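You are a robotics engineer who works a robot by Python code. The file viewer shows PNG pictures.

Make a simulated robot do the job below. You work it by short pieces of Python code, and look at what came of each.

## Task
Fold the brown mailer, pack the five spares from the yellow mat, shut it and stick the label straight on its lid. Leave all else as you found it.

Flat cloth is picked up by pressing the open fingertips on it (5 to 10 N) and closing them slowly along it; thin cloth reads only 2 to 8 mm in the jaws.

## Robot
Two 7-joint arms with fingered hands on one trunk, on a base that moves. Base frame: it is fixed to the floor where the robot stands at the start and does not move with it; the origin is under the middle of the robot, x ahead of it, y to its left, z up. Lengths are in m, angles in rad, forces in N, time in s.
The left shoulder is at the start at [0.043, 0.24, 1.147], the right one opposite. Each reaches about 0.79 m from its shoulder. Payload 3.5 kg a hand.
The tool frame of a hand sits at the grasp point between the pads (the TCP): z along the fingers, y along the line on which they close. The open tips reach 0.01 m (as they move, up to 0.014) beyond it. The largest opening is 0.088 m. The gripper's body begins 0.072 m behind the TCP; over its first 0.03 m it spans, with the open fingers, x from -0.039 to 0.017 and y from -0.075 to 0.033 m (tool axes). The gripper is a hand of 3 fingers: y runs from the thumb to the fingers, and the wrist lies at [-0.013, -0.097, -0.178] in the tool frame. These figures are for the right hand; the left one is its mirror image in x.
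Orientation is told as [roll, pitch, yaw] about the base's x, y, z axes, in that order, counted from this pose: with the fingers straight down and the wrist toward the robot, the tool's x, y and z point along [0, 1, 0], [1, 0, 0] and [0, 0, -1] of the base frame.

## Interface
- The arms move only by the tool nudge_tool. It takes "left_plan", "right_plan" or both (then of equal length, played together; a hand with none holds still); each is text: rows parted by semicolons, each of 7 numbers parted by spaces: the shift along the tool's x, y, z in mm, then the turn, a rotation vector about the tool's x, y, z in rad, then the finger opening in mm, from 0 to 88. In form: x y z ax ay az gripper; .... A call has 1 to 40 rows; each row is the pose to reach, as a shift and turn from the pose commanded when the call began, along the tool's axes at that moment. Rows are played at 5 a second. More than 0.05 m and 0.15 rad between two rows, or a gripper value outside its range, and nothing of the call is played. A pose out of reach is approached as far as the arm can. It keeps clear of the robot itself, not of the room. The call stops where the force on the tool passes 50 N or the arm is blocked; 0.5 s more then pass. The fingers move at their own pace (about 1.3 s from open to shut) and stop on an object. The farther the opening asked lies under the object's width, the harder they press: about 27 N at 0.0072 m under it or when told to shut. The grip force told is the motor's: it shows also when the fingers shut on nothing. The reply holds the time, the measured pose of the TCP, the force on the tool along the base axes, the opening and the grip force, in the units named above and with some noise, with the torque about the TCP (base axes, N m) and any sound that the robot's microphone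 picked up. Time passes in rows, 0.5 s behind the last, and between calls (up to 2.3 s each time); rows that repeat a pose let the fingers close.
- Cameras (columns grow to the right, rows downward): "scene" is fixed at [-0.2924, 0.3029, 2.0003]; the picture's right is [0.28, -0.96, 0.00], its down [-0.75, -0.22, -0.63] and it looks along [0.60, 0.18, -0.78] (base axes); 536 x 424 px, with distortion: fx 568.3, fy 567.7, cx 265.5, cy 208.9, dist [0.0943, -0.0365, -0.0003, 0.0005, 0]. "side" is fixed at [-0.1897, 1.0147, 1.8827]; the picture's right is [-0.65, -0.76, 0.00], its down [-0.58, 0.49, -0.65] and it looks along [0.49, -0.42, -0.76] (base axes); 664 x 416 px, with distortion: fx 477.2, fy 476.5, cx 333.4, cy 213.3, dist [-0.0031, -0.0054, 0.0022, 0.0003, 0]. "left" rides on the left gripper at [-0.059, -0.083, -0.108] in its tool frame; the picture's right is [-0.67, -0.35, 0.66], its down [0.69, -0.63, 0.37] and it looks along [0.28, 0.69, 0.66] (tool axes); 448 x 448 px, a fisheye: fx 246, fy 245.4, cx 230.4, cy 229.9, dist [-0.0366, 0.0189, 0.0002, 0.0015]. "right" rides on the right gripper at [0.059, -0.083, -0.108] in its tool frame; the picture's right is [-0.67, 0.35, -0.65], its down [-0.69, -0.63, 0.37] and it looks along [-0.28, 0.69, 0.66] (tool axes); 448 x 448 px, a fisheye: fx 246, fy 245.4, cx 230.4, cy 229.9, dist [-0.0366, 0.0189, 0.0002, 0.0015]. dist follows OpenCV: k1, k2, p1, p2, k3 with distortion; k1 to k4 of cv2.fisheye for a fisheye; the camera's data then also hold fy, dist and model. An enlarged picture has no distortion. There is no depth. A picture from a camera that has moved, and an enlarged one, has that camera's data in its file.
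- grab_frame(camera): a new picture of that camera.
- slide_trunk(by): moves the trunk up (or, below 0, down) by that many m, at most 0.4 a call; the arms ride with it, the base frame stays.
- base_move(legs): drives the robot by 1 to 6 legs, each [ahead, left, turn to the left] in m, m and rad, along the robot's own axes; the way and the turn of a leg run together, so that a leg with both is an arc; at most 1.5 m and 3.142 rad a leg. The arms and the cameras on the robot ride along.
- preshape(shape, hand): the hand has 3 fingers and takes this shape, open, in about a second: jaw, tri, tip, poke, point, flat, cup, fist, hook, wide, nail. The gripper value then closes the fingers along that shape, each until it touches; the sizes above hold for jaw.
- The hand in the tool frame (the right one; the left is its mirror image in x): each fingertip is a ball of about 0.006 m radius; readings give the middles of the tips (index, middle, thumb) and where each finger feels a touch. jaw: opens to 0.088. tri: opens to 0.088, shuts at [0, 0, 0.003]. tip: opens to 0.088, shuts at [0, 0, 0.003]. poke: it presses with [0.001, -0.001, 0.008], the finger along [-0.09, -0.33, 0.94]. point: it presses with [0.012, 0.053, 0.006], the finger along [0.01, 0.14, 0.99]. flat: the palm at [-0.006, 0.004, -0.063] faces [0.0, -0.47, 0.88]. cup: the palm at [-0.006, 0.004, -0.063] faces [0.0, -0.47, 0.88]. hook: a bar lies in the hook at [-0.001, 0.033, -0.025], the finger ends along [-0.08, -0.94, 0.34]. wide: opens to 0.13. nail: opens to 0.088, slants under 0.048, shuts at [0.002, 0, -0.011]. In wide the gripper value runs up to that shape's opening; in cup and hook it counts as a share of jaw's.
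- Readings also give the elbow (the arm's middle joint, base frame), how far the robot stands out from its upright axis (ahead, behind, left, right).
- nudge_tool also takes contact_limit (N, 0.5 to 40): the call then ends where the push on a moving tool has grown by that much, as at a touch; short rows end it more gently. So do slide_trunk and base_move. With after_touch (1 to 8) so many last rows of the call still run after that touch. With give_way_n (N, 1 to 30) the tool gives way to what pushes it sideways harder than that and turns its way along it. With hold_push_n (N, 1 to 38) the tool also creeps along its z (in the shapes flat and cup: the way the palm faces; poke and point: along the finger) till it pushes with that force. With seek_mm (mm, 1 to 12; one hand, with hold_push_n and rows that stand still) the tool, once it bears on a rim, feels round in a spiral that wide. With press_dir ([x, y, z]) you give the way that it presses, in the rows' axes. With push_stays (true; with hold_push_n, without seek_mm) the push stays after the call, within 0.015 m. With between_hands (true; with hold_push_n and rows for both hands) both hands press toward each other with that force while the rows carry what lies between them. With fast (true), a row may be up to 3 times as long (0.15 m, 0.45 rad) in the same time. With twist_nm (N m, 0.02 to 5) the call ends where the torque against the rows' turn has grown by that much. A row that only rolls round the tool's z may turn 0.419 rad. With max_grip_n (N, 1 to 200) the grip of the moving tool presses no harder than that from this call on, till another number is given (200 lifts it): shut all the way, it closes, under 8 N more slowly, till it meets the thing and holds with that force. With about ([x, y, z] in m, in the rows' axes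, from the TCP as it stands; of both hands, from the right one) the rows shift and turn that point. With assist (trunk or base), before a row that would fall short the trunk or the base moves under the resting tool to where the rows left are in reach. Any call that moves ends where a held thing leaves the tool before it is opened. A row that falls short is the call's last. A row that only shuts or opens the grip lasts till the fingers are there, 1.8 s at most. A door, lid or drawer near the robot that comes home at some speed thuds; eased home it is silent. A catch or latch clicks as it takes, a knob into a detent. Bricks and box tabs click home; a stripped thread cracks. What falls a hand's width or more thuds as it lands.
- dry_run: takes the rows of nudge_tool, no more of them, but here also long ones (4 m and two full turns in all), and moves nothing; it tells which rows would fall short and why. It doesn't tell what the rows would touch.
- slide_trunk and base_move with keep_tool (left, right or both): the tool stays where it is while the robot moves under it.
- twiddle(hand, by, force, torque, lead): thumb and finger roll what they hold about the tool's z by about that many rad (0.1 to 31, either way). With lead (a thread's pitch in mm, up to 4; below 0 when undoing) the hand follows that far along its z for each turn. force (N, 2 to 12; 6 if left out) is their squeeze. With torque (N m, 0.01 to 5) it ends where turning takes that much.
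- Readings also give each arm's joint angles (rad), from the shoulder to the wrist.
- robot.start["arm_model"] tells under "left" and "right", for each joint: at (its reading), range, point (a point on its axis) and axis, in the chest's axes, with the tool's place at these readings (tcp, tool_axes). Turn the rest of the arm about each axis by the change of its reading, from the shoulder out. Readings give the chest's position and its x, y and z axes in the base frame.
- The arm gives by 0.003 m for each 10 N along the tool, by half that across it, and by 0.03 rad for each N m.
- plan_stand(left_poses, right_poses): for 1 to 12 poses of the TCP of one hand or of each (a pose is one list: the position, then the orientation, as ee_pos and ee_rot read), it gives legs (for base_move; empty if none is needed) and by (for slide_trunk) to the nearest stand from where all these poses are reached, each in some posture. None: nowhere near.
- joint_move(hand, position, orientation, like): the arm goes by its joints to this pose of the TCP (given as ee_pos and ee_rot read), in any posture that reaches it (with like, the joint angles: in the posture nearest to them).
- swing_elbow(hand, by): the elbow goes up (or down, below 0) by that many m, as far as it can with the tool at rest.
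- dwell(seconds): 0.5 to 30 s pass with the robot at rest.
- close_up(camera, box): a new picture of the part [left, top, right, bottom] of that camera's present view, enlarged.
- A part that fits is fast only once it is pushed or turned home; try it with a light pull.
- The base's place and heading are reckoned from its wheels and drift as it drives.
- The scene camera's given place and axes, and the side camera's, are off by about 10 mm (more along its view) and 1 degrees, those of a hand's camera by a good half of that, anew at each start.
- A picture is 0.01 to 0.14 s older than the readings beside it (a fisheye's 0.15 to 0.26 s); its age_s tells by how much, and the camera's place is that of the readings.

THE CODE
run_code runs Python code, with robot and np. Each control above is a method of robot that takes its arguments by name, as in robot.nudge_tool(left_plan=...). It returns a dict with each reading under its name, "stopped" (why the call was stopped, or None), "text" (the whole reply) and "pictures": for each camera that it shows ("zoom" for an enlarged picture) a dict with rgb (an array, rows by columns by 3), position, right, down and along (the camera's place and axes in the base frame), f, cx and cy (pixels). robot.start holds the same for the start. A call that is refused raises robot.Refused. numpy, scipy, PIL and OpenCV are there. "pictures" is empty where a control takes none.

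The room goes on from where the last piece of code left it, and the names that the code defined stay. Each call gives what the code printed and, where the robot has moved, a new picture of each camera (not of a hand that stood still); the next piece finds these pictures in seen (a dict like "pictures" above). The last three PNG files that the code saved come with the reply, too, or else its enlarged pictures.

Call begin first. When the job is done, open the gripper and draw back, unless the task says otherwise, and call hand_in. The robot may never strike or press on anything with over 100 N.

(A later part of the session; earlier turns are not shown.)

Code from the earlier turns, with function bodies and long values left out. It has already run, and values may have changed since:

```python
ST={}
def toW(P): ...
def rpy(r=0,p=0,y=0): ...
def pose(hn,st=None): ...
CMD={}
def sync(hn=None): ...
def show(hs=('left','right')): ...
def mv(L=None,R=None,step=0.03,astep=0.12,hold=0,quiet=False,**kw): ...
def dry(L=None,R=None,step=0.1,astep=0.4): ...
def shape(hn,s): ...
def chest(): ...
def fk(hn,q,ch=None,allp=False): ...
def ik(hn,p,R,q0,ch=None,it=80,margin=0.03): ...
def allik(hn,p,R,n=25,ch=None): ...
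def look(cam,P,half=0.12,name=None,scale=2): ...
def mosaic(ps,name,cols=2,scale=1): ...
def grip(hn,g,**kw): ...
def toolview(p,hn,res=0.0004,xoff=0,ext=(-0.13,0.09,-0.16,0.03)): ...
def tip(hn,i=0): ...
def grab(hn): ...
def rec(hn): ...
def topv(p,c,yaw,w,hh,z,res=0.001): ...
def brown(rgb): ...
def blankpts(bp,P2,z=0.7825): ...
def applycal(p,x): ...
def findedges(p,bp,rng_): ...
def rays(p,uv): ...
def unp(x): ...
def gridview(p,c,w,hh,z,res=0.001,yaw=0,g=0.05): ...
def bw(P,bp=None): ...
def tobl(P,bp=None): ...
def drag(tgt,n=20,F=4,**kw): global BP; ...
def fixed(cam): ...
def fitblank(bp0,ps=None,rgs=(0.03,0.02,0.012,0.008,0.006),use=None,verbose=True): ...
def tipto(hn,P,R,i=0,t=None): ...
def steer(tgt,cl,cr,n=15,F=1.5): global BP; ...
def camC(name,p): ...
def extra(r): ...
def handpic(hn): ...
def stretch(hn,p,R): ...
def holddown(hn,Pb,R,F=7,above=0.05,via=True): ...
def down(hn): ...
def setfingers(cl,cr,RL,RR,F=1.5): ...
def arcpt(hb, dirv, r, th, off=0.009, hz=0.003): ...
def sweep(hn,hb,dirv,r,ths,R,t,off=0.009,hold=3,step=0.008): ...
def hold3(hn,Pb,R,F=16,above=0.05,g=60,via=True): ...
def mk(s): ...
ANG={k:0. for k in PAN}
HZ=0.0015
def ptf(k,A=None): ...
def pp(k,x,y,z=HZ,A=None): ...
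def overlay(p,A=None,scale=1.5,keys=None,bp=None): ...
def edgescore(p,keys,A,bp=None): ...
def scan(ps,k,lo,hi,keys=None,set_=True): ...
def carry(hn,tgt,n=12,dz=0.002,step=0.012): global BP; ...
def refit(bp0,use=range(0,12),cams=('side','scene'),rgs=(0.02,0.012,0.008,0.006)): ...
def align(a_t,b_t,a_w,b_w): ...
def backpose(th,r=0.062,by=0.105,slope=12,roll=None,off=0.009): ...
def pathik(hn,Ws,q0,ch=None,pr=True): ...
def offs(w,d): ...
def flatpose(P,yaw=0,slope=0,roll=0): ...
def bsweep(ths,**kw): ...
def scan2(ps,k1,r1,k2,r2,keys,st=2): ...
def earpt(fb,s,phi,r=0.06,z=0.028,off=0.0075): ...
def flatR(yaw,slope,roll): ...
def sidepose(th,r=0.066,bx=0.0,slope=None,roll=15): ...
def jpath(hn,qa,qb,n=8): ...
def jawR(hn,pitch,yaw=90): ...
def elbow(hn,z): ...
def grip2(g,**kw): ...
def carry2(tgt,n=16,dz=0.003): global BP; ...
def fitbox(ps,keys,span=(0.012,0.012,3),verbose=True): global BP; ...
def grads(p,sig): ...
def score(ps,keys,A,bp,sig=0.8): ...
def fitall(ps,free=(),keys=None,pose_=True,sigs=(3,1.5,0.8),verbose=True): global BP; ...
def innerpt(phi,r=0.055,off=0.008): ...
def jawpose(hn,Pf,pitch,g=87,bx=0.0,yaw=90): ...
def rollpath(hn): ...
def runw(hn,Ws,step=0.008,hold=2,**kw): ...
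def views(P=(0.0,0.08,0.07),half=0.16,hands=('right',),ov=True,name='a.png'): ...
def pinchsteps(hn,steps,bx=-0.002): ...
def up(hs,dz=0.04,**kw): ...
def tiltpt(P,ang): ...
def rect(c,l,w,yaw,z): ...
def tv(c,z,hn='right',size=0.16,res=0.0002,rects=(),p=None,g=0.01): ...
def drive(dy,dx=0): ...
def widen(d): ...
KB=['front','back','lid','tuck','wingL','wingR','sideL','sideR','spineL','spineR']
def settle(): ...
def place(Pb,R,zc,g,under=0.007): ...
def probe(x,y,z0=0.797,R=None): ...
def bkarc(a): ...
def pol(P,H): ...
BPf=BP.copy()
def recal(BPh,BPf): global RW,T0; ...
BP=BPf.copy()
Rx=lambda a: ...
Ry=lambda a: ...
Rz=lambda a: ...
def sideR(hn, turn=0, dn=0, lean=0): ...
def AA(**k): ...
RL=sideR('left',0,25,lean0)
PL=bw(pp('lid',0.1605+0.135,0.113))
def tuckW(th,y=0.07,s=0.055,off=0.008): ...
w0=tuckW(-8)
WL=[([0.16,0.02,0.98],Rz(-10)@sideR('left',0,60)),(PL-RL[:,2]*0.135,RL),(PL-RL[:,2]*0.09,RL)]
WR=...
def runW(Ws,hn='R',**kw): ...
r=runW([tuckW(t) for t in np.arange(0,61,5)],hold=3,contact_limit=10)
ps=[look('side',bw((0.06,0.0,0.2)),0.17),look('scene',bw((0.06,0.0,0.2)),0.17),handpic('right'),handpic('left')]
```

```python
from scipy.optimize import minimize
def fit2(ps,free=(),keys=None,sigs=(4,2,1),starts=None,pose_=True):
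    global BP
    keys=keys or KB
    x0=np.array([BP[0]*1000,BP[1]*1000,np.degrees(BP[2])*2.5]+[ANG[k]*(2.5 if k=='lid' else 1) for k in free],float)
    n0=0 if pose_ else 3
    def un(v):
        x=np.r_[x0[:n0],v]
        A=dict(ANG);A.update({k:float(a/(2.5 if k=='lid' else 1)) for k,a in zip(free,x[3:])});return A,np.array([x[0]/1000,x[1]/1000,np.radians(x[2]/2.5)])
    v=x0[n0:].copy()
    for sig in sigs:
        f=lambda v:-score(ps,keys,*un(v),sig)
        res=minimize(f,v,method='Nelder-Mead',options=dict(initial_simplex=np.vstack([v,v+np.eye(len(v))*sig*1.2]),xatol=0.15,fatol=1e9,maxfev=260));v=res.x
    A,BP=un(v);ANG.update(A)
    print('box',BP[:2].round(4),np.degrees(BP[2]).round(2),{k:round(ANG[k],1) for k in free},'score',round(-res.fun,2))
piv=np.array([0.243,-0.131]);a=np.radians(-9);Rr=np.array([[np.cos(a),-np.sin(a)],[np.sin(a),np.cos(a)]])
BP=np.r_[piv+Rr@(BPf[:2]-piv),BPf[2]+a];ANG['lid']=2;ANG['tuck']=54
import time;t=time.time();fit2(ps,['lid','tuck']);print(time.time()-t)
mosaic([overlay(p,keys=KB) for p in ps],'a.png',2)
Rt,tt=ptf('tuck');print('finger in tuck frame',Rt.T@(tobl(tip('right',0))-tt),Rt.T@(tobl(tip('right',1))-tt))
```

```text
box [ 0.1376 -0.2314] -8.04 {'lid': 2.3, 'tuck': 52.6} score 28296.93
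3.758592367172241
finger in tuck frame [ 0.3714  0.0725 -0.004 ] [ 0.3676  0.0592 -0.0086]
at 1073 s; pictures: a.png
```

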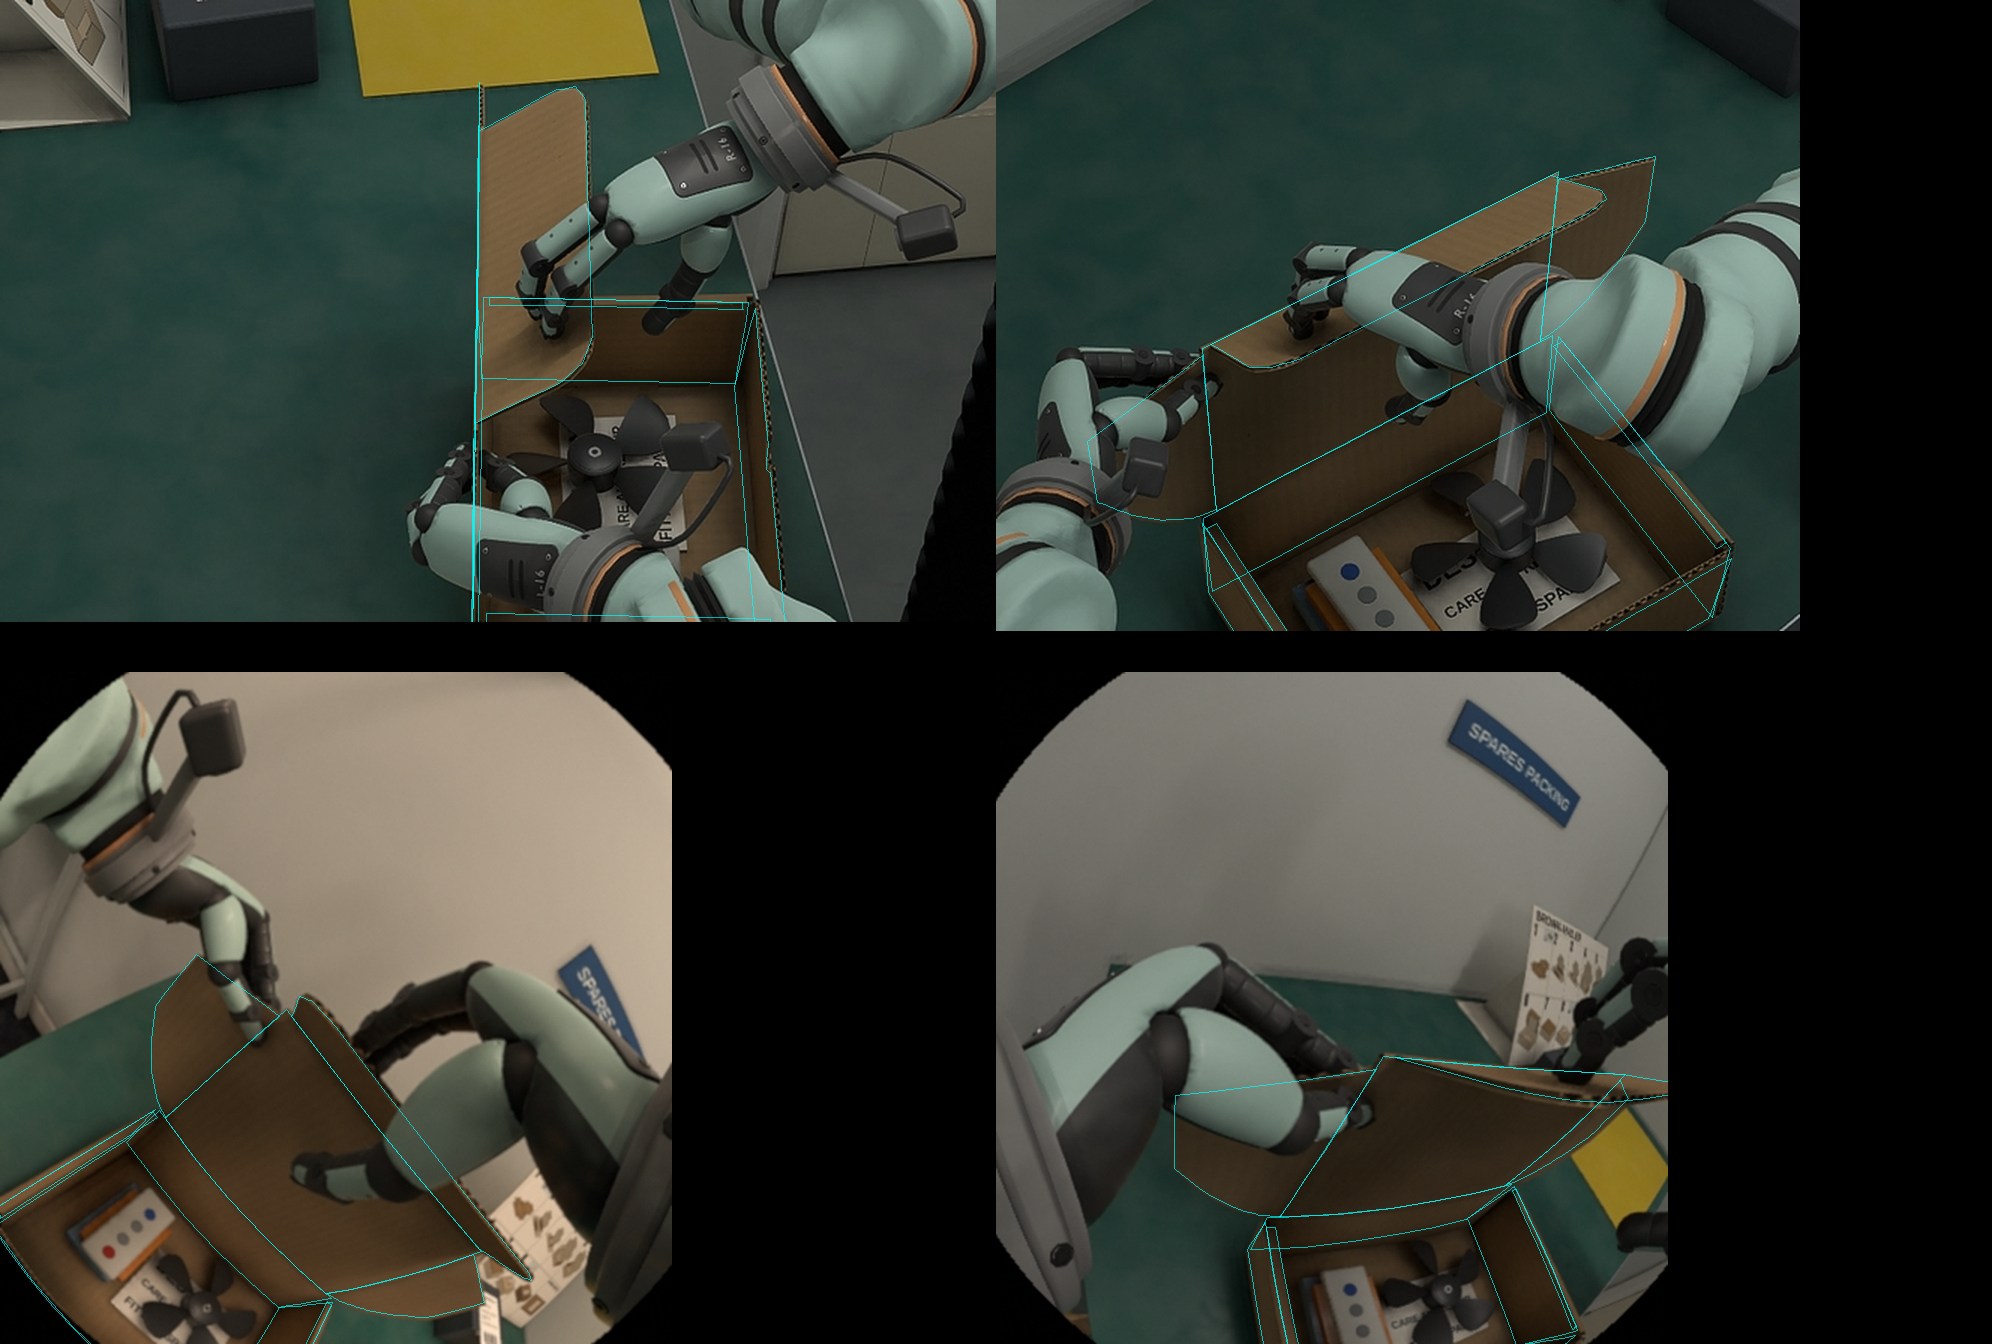

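```python
ti=np.array([0.005,0.031,0.003])
def tuckW(th,y=0.072,s=0.055,off=0.0055):
    R=rpy(0,np.interp(th,[0,60,100],[-20,-20,-10]),np.interp(th,[52,75],[10,-5]))
    return tipto('right',bw(pp('tuck',0.3195+s,y,HZ-off,AA(tuck=th))),R,t=ti)
r=runW([tuckW(t) for t in np.arange(57,103,5)],hold=3,contact_limit=10);show()
ps=[look('side',bw((0.06,0.0,0.17)),0.19),look('scene',bw((0.06,0.0,0.17)),0.19),handpic('right'),handpic('left')]
ANG['tuck']=99;fit2(ps,['lid','tuck','wingL'])
mosaic([overlay(p,keys=KB) for p in ps],'a.png',2)
```

```text
>> left_touch: [[-0.0052, -0.0021, 0.002], [0.0065, -0.0013, 0.0027], [0.0001, -0.0056, 0.0027]] | right_touch: [-, [-0.0109, 0.0291, 0.01], -]
right p [ 0.1475 -0.1672  1.0107] rpy [ -0.1 -10.2  -4.8] F [0.1 0.3 2.7] w 0.0489 gf 0.0 jaw
left p [ 0.245  -0.1317  0.9945] rpy [-65.2   3.2  -0.4] F [-2.4 -1.9  5.9] w 0.0 gf 21.9 jaw
right p [ 0.1475 -0.1672  1.0107] rpy [ -0.1 -10.2  -4.8] F [0.1 0.3 2.7] w 0.0489 gf 0.0 jaw
box [ 0.135  -0.2265] -9.6 {'lid': 1.4, 'tuck': 103.4, 'wingL': 3.7} score 32045.66
at 1076 s; pictures: scene, right, side, a.png
```

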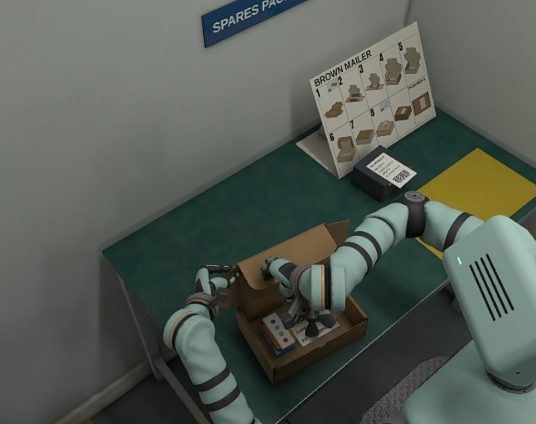

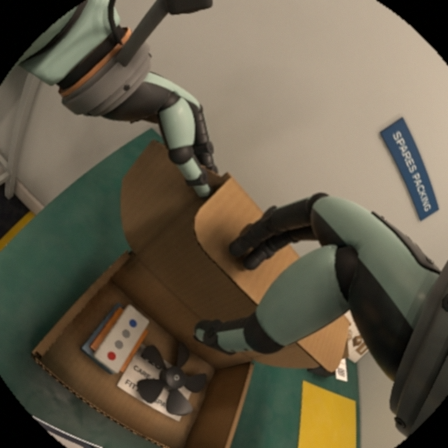

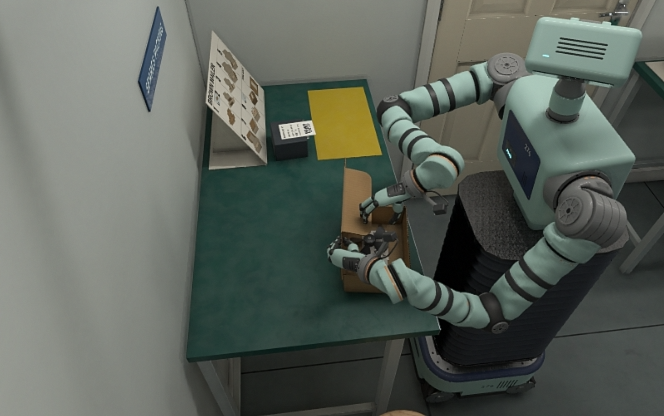

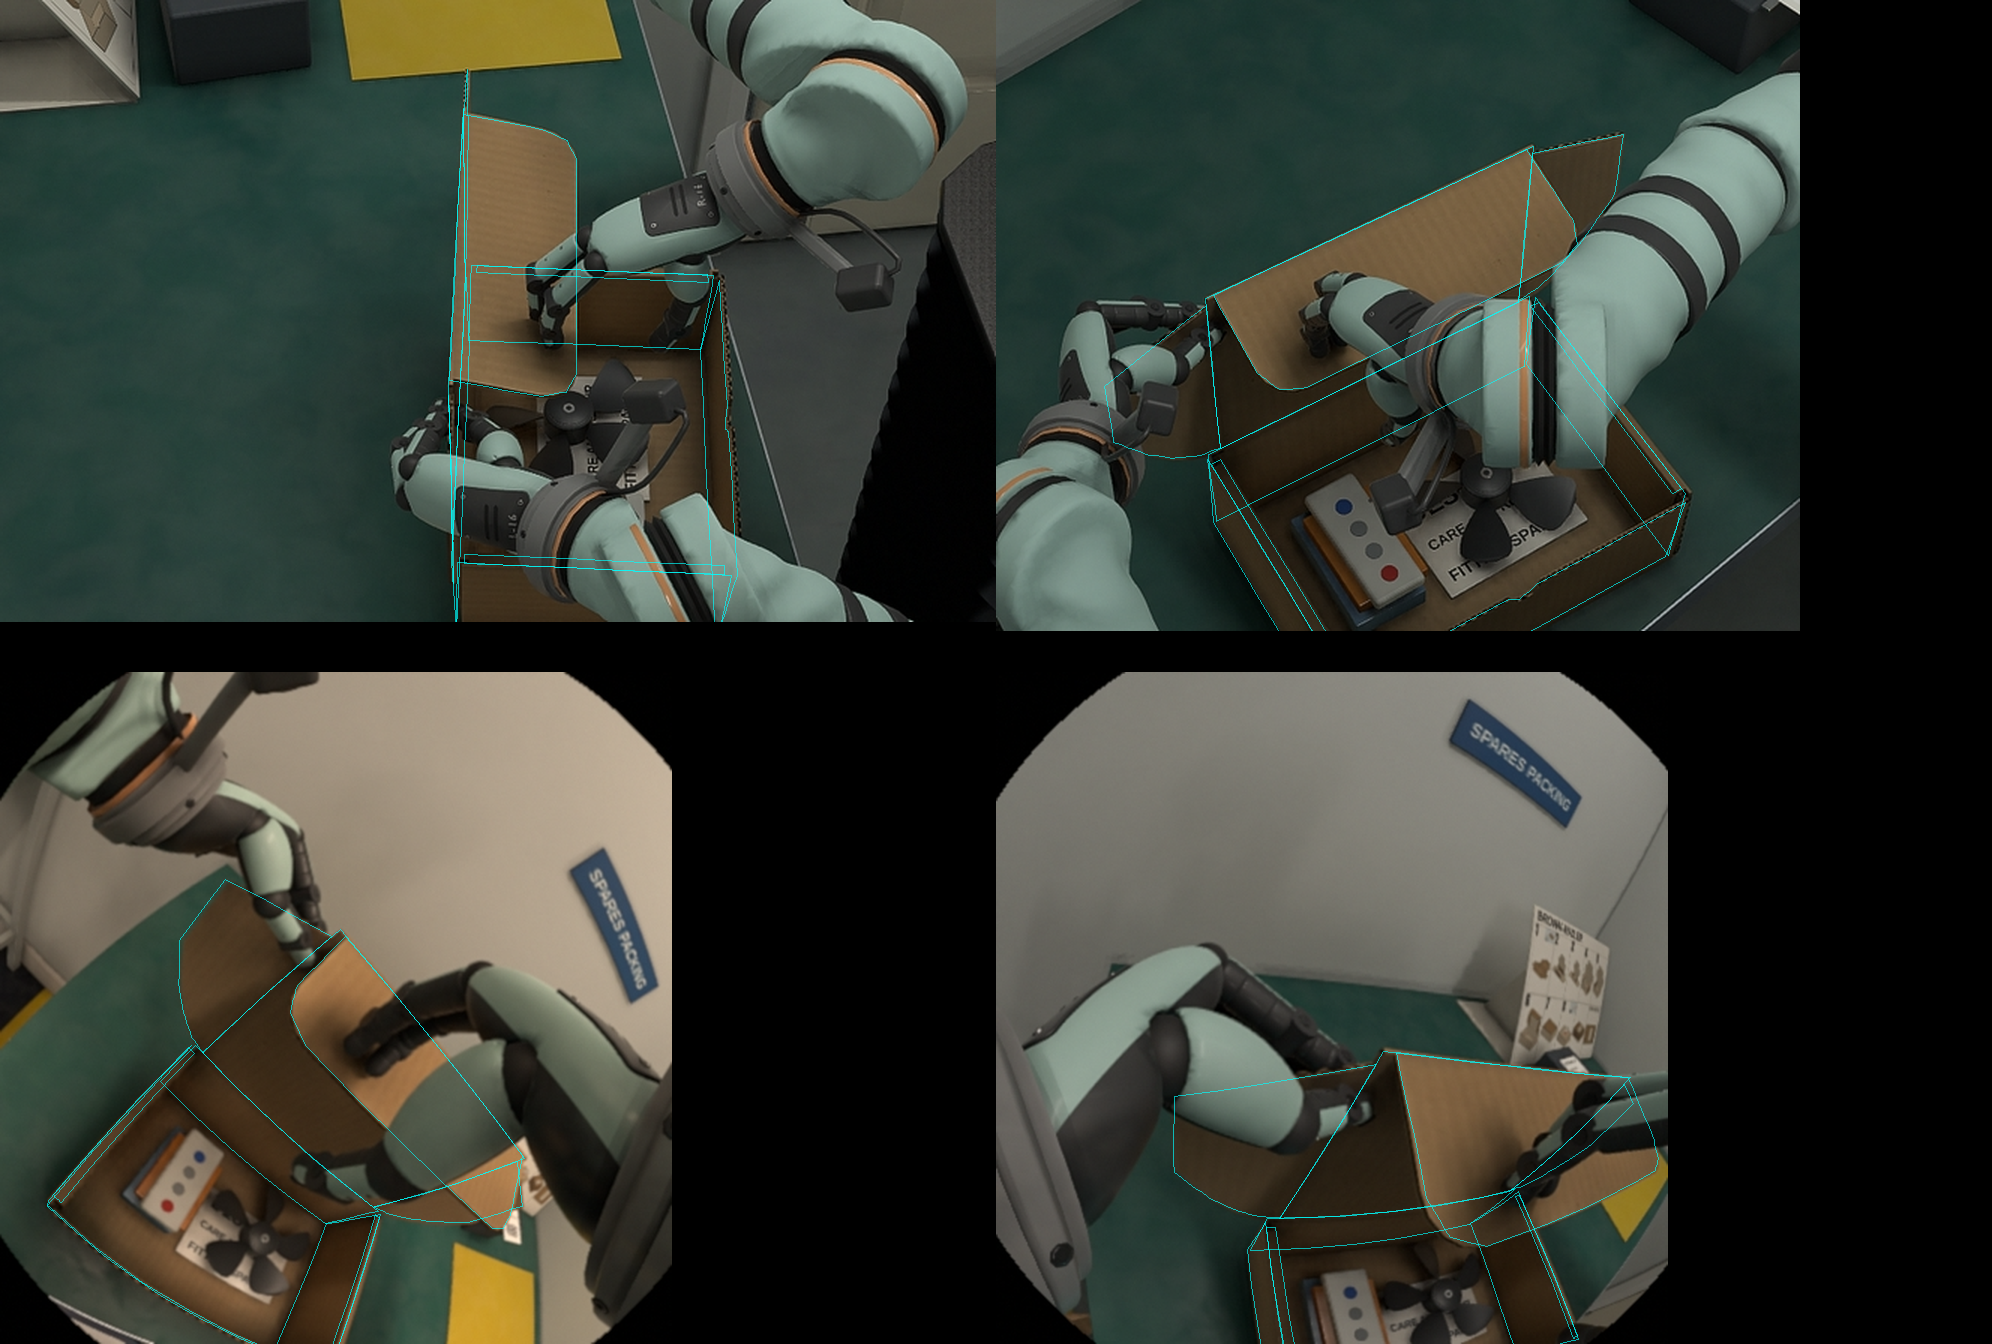

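```python
r=runW([tuckW(t,s=0.056) for t in np.arange(97,54,-7)],quiet=True)
p_,R_=CMD['right']
mv(R=[(p_+[0.0,-0.02,0.025],R_),([0.10,-0.26,1.06],rpy(0,-15,15))],quiet=True)
Rp=rpy(0,-30,10)
W_=[([0.07,-0.36,0.96],rpy(0,-15,20)),([0.0,-0.31,0.90],Rp),([0.0,-0.31,0.83],Rp)]
dry(R=W_+[([0.07,-0.32,0.82],Rp)])
ps=[look('side',bw((0.03,0.0,0.15)),0.2),look('scene',bw((0.03,0.0,0.15)),0.2),handpic('left')]
ANG['tuck']=72;fit2(ps,['lid','tuck','wingL'])
mosaic([overlay(p,keys=KB) for p in ps],'a.png',2)
```

```text
right hand would fall short: row 1, 2, 3, 4, 5, 6 (row 1: joint 4, 6 at its end (1 is at the shoulder); short by 0.02 m and 0.017 rad; another posture of the arm reaches the last pose; with assist the robot looks for a place from which the rows are in reach)
right fingertips at the last pose, as now bent (base frame): [[0.39, 0.336, 0.832], [0.402, 0.33, 0.832], [0.371, 0.284, 0.802]]
box [ 0.1341 -0.2274] -8.75 {'lid': -0.6, 'tuck': 72.4, 'wingL': 3.9} score 24786.64
at 1082 s; pictures: scene, right, side, a.png
```

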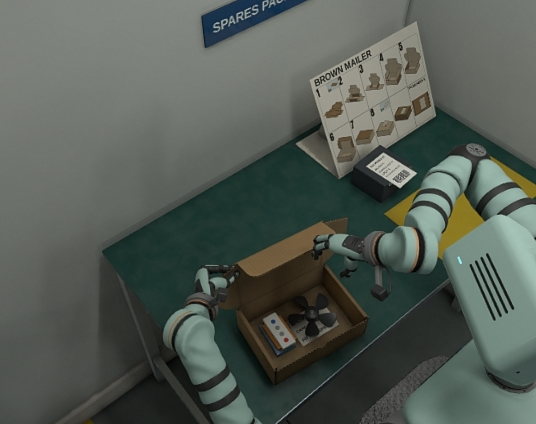

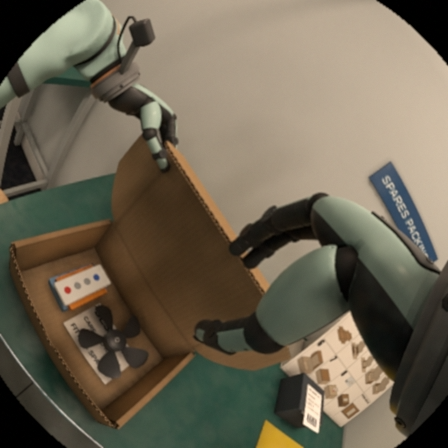

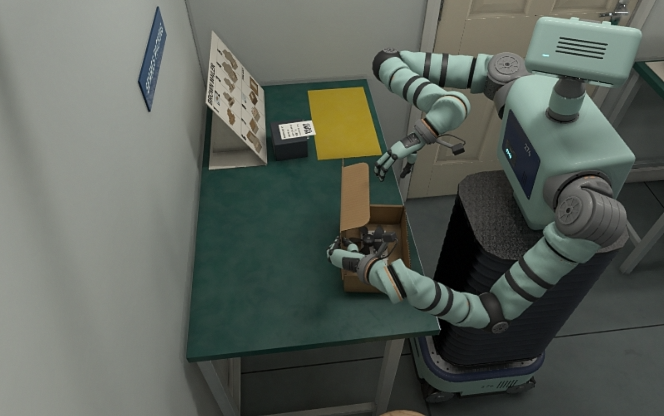

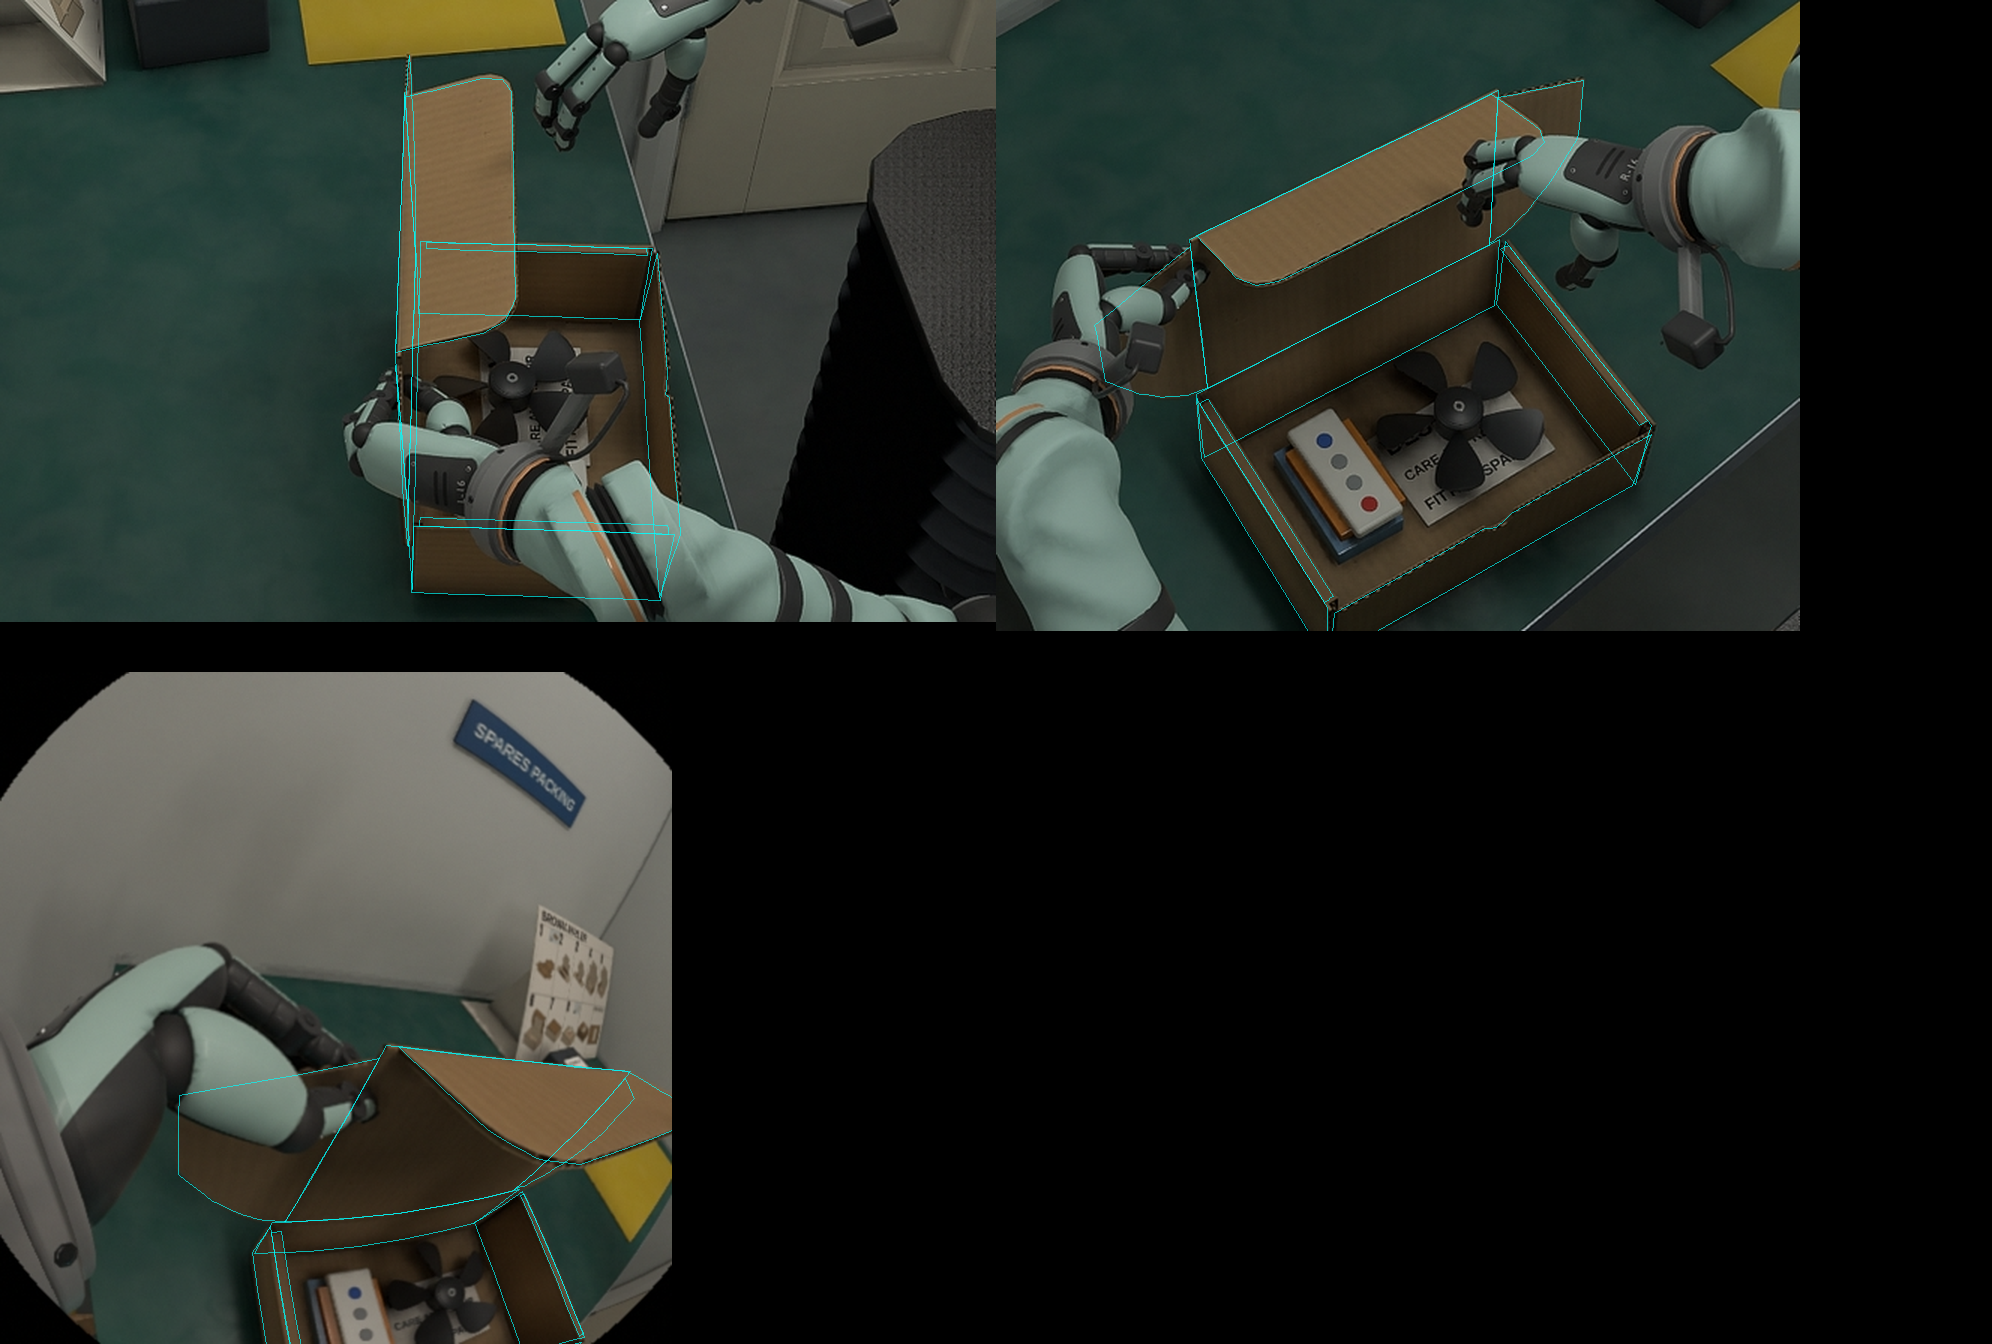

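```python
Rw=jawR('right',0)
W_=[([0.11,-0.36,1.02],rpy(0,0,45)),(bw((-0.035,-0.117,0.14)),Rw),(bw((-0.035,-0.117,0.10)),Rw)]
dry(R=W_)
grip('right',36)
mv(R=W_,quiet=True)
r=mv(R=(bw((-0.035,-0.117,0.066)),Rw),step=0.01,contact_limit=3)
print(ST['right_joint angles'])
r=grip('right',0,max_grip_n=10);extra(r)
piv=pose('left')[0]+[-0.003,0,0];p_,R_=CMD['right']
Ws=[(piv+Rz(a)@(p_-piv),Rz(a)@R_) for a in np.linspace(0,8.7,8)[1:]]
r=mv(R=Ws,step=0.005,hold=2,contact_limit=10)
BP=np.r_[(piv+Rz(8.7)@(np.r_[BP[:2],0]-piv))[:2],BP[2]+np.radians(8.7)]
grip('right',36,max_grip_n=200);up(['right'],0.06);settle()
ps=[look('side',bw((0.03,0.0,0.15)),0.2),look('scene',bw((0.03,0.0,0.15)),0.2),handpic('left'),handpic('right')]
ANG['wingL']=0;fit2(ps,['lid','tuck','wingL'])
mosaic([overlay(p,keys=KB) for p in ps],'a.png',2)
```

```text
every row is in reach
right fingertips at the last pose, as now bent (base frame): [[0.377, 0.326, 0.876], [0.387, 0.336, 0.876], [0.427, 0.286, 0.877]]
  >> left_touch: [[-0.0056, -0.001, 0.0031], [0.0082, -0.0017, 0.0024], [-0.0009, -0.0046, 0.0017]]
right p [ 0.0805 -0.3352  0.8477] rpy [ 0.  -0.1 81.1] F [-0.1 -0.9  0.5] w 0.0368 gf 0.0 jaw
[0.635, 0.796, -0.703, 2.079, 1.595, -1.41, 0.024]
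  >> left_touch: [[-0.0051, -0.0009, 0.0027], [0.0086, -0.0011, 0.0033], [-0.0016, -0.0041, 0.0023]] | right_touch: [[0.0053, 0.0, 0.0027], [-0.0103, -0.0002, 0.0023], [-0.0002, -0.0105, 0.0024]]
  >> left_touch: [[-0.0044, -0.0011, 0.0031], [0.0082, -0.0009, 0.0033], [-0.0009, -0.0043, 0.0025]] | right_touch: [[0.0025, -0.0001, 0.0034], [-0.0081, 0.0018, 0.0026], [-0.0002, -0.009, 0.0018]]
right p [ 0.113  -0.355   0.8476] rpy [-0.  -0.2 89.7] F [-1.3  0.2 -0.1] w 0.0043 gf 9.3 jaw
box [ 0.15   -0.2421] 0.41 {'lid': -0.9, 'tuck': 71.1, 'wingL': 0.9} score 34848.2
at 1097 s; pictures: scene, right, side, a.png
```

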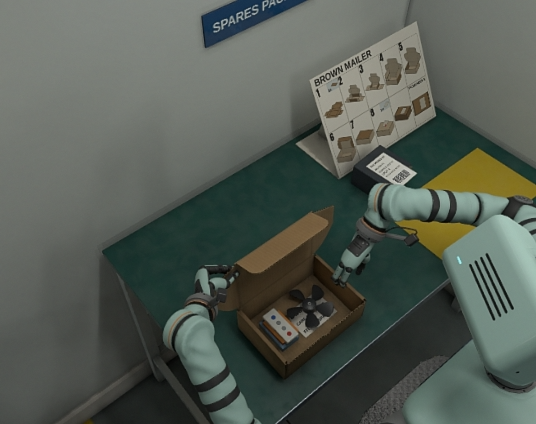

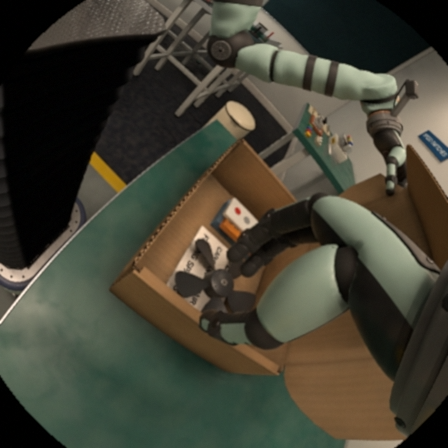

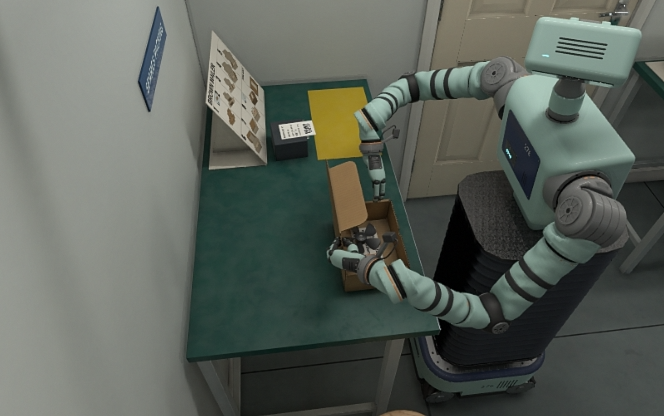

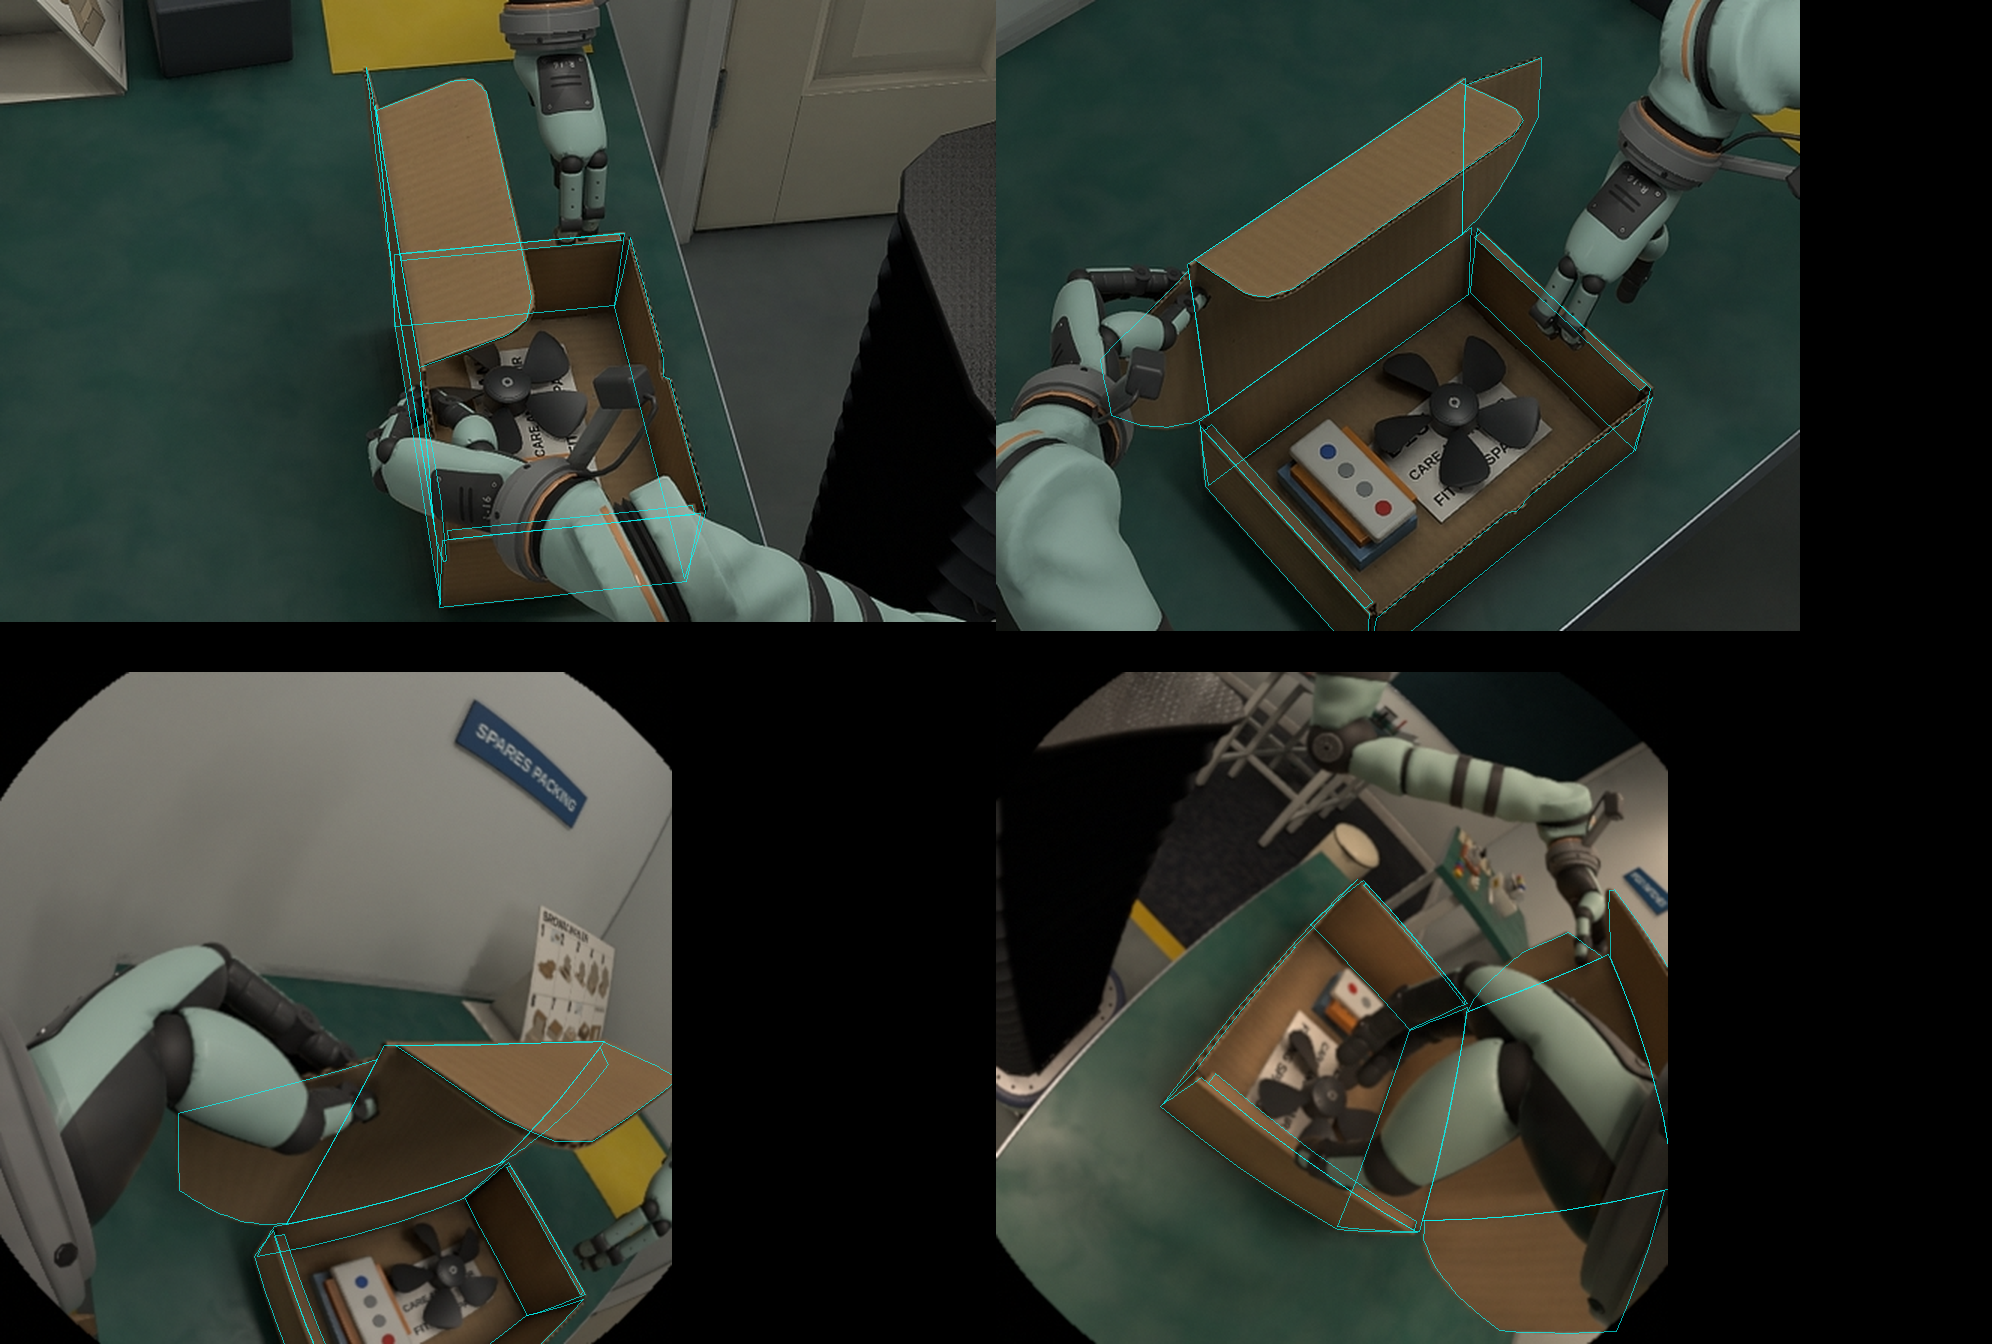

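```python
grip('left',36,max_grip_n=200);sync()
ANG['lid']=-0.6;ANG['wingL']=0
lean=lambda A=None:(A or ANG)['back']+(A or ANG)['lid']-90
def wingW(hn,ph,u=0.10,w=0.050,back=0.0,turn=None,dn=20):
    k='wingL' if hn=='left' else 'wingR';s=1 if hn=='left' else -1
    turn=np.interp(ph,[0,10,45,70,92],[0,14,48,63,70]) if turn is None else turn
    R=sideR(hn,turn,dn,lean())
    P=bw(pp(k,0.1605+u,s*(0.110+w),HZ,AA(**{k:ph})))
    return (P+R@[0,0.003,-0.003-back],R)
WL=[wingW('left',0,back=0.05)]
WR=[([0.12,-0.44,0.94],rpy(0,0,60)),([0.16,-0.50,0.96],Rz(20)@sideR('right',0,55)),wingW('right',0,back=0.09),wingW('right',0,back=0.05)]
mv(L=WL,quiet=True)
dry(R=WR+[wingW('right',p) for p in (0,30,60,92)])
dry(L=[wingW('left',p) for p in (0,30,60,92)])
mv(R=WR,quiet=True)
mv(L=wingW('left',0),R=wingW('right',0),step=0.015,hold=2,contact_limit=3);settle()
print(ST['left_joint angles'],ST['right_joint angles'],toW(ST['left_elbow']),toW(ST['right_elbow']))
dry(L=[wingW('left',p) for p in (30,60,92)],R=[wingW('right',p) for p in (30,60,92)])
def four(P=(0.03,0.0,0.15),half=0.2): return [look('side',bw(P),half),look('scene',bw(P),half),handpic('left'),handpic('right')]
ps=four();fit2(ps,['lid','tuck','wingL','wingR'])
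mosaic([overlay(p,keys=KB) for p in ps],'a.png',2)
```

```text
every row is in reach
right fingertips at the last pose, as now bent (base frame): [[0.502, 0.389, 0.966], [0.501, 0.384, 0.953], [0.454, 0.399, 0.962]]
every row is in reach
left fingertips at the last pose, as now bent (base frame): [[0.281, 0.539, 0.968], [0.277, 0.536, 0.955], [0.307, 0.498, 0.965]]
left p [ 0.2446 -0.0775  0.9621] rpy [-70.    4.    0.2] F [-0.4 -0.1  0. ] w 0.0368 gf 0.1 jaw
right p [ 0.2463 -0.4042  0.9593] rpy [69.6  3.8  0.3] F [ 0.4 -0.3 -0.6] w 0.036 gf 0.1 jaw
[0.48, 0.241, 0.281, 1.735, 1.614, -1.559, 1.019] [0.562, 0.915, -0.438, 1.709, 1.88, -0.675, 0.843] [-0.1087  0.0602  0.892 ] [-0.1051 -0.7     0.9968]
every row is in reach
left fingertips at the last pose, as now bent (base frame): [[0.281, 0.539, 0.968], [0.277, 0.536, 0.955], [0.307, 0.498, 0.965]]
right fingertips at the last pose, as now bent (base frame): [[0.502, 0.389, 0.966], [0.501, 0.384, 0.953], [0.454, 0.399, 0.962]]
box [ 0.1512 -0.2416] 0.55 {'lid': -0.2, 'tuck': 70.2, 'wingL': -0.9, 'wingR': 1.0} score 37183.75
at 1108 s; pictures: scene, right, left, side, a.png
```

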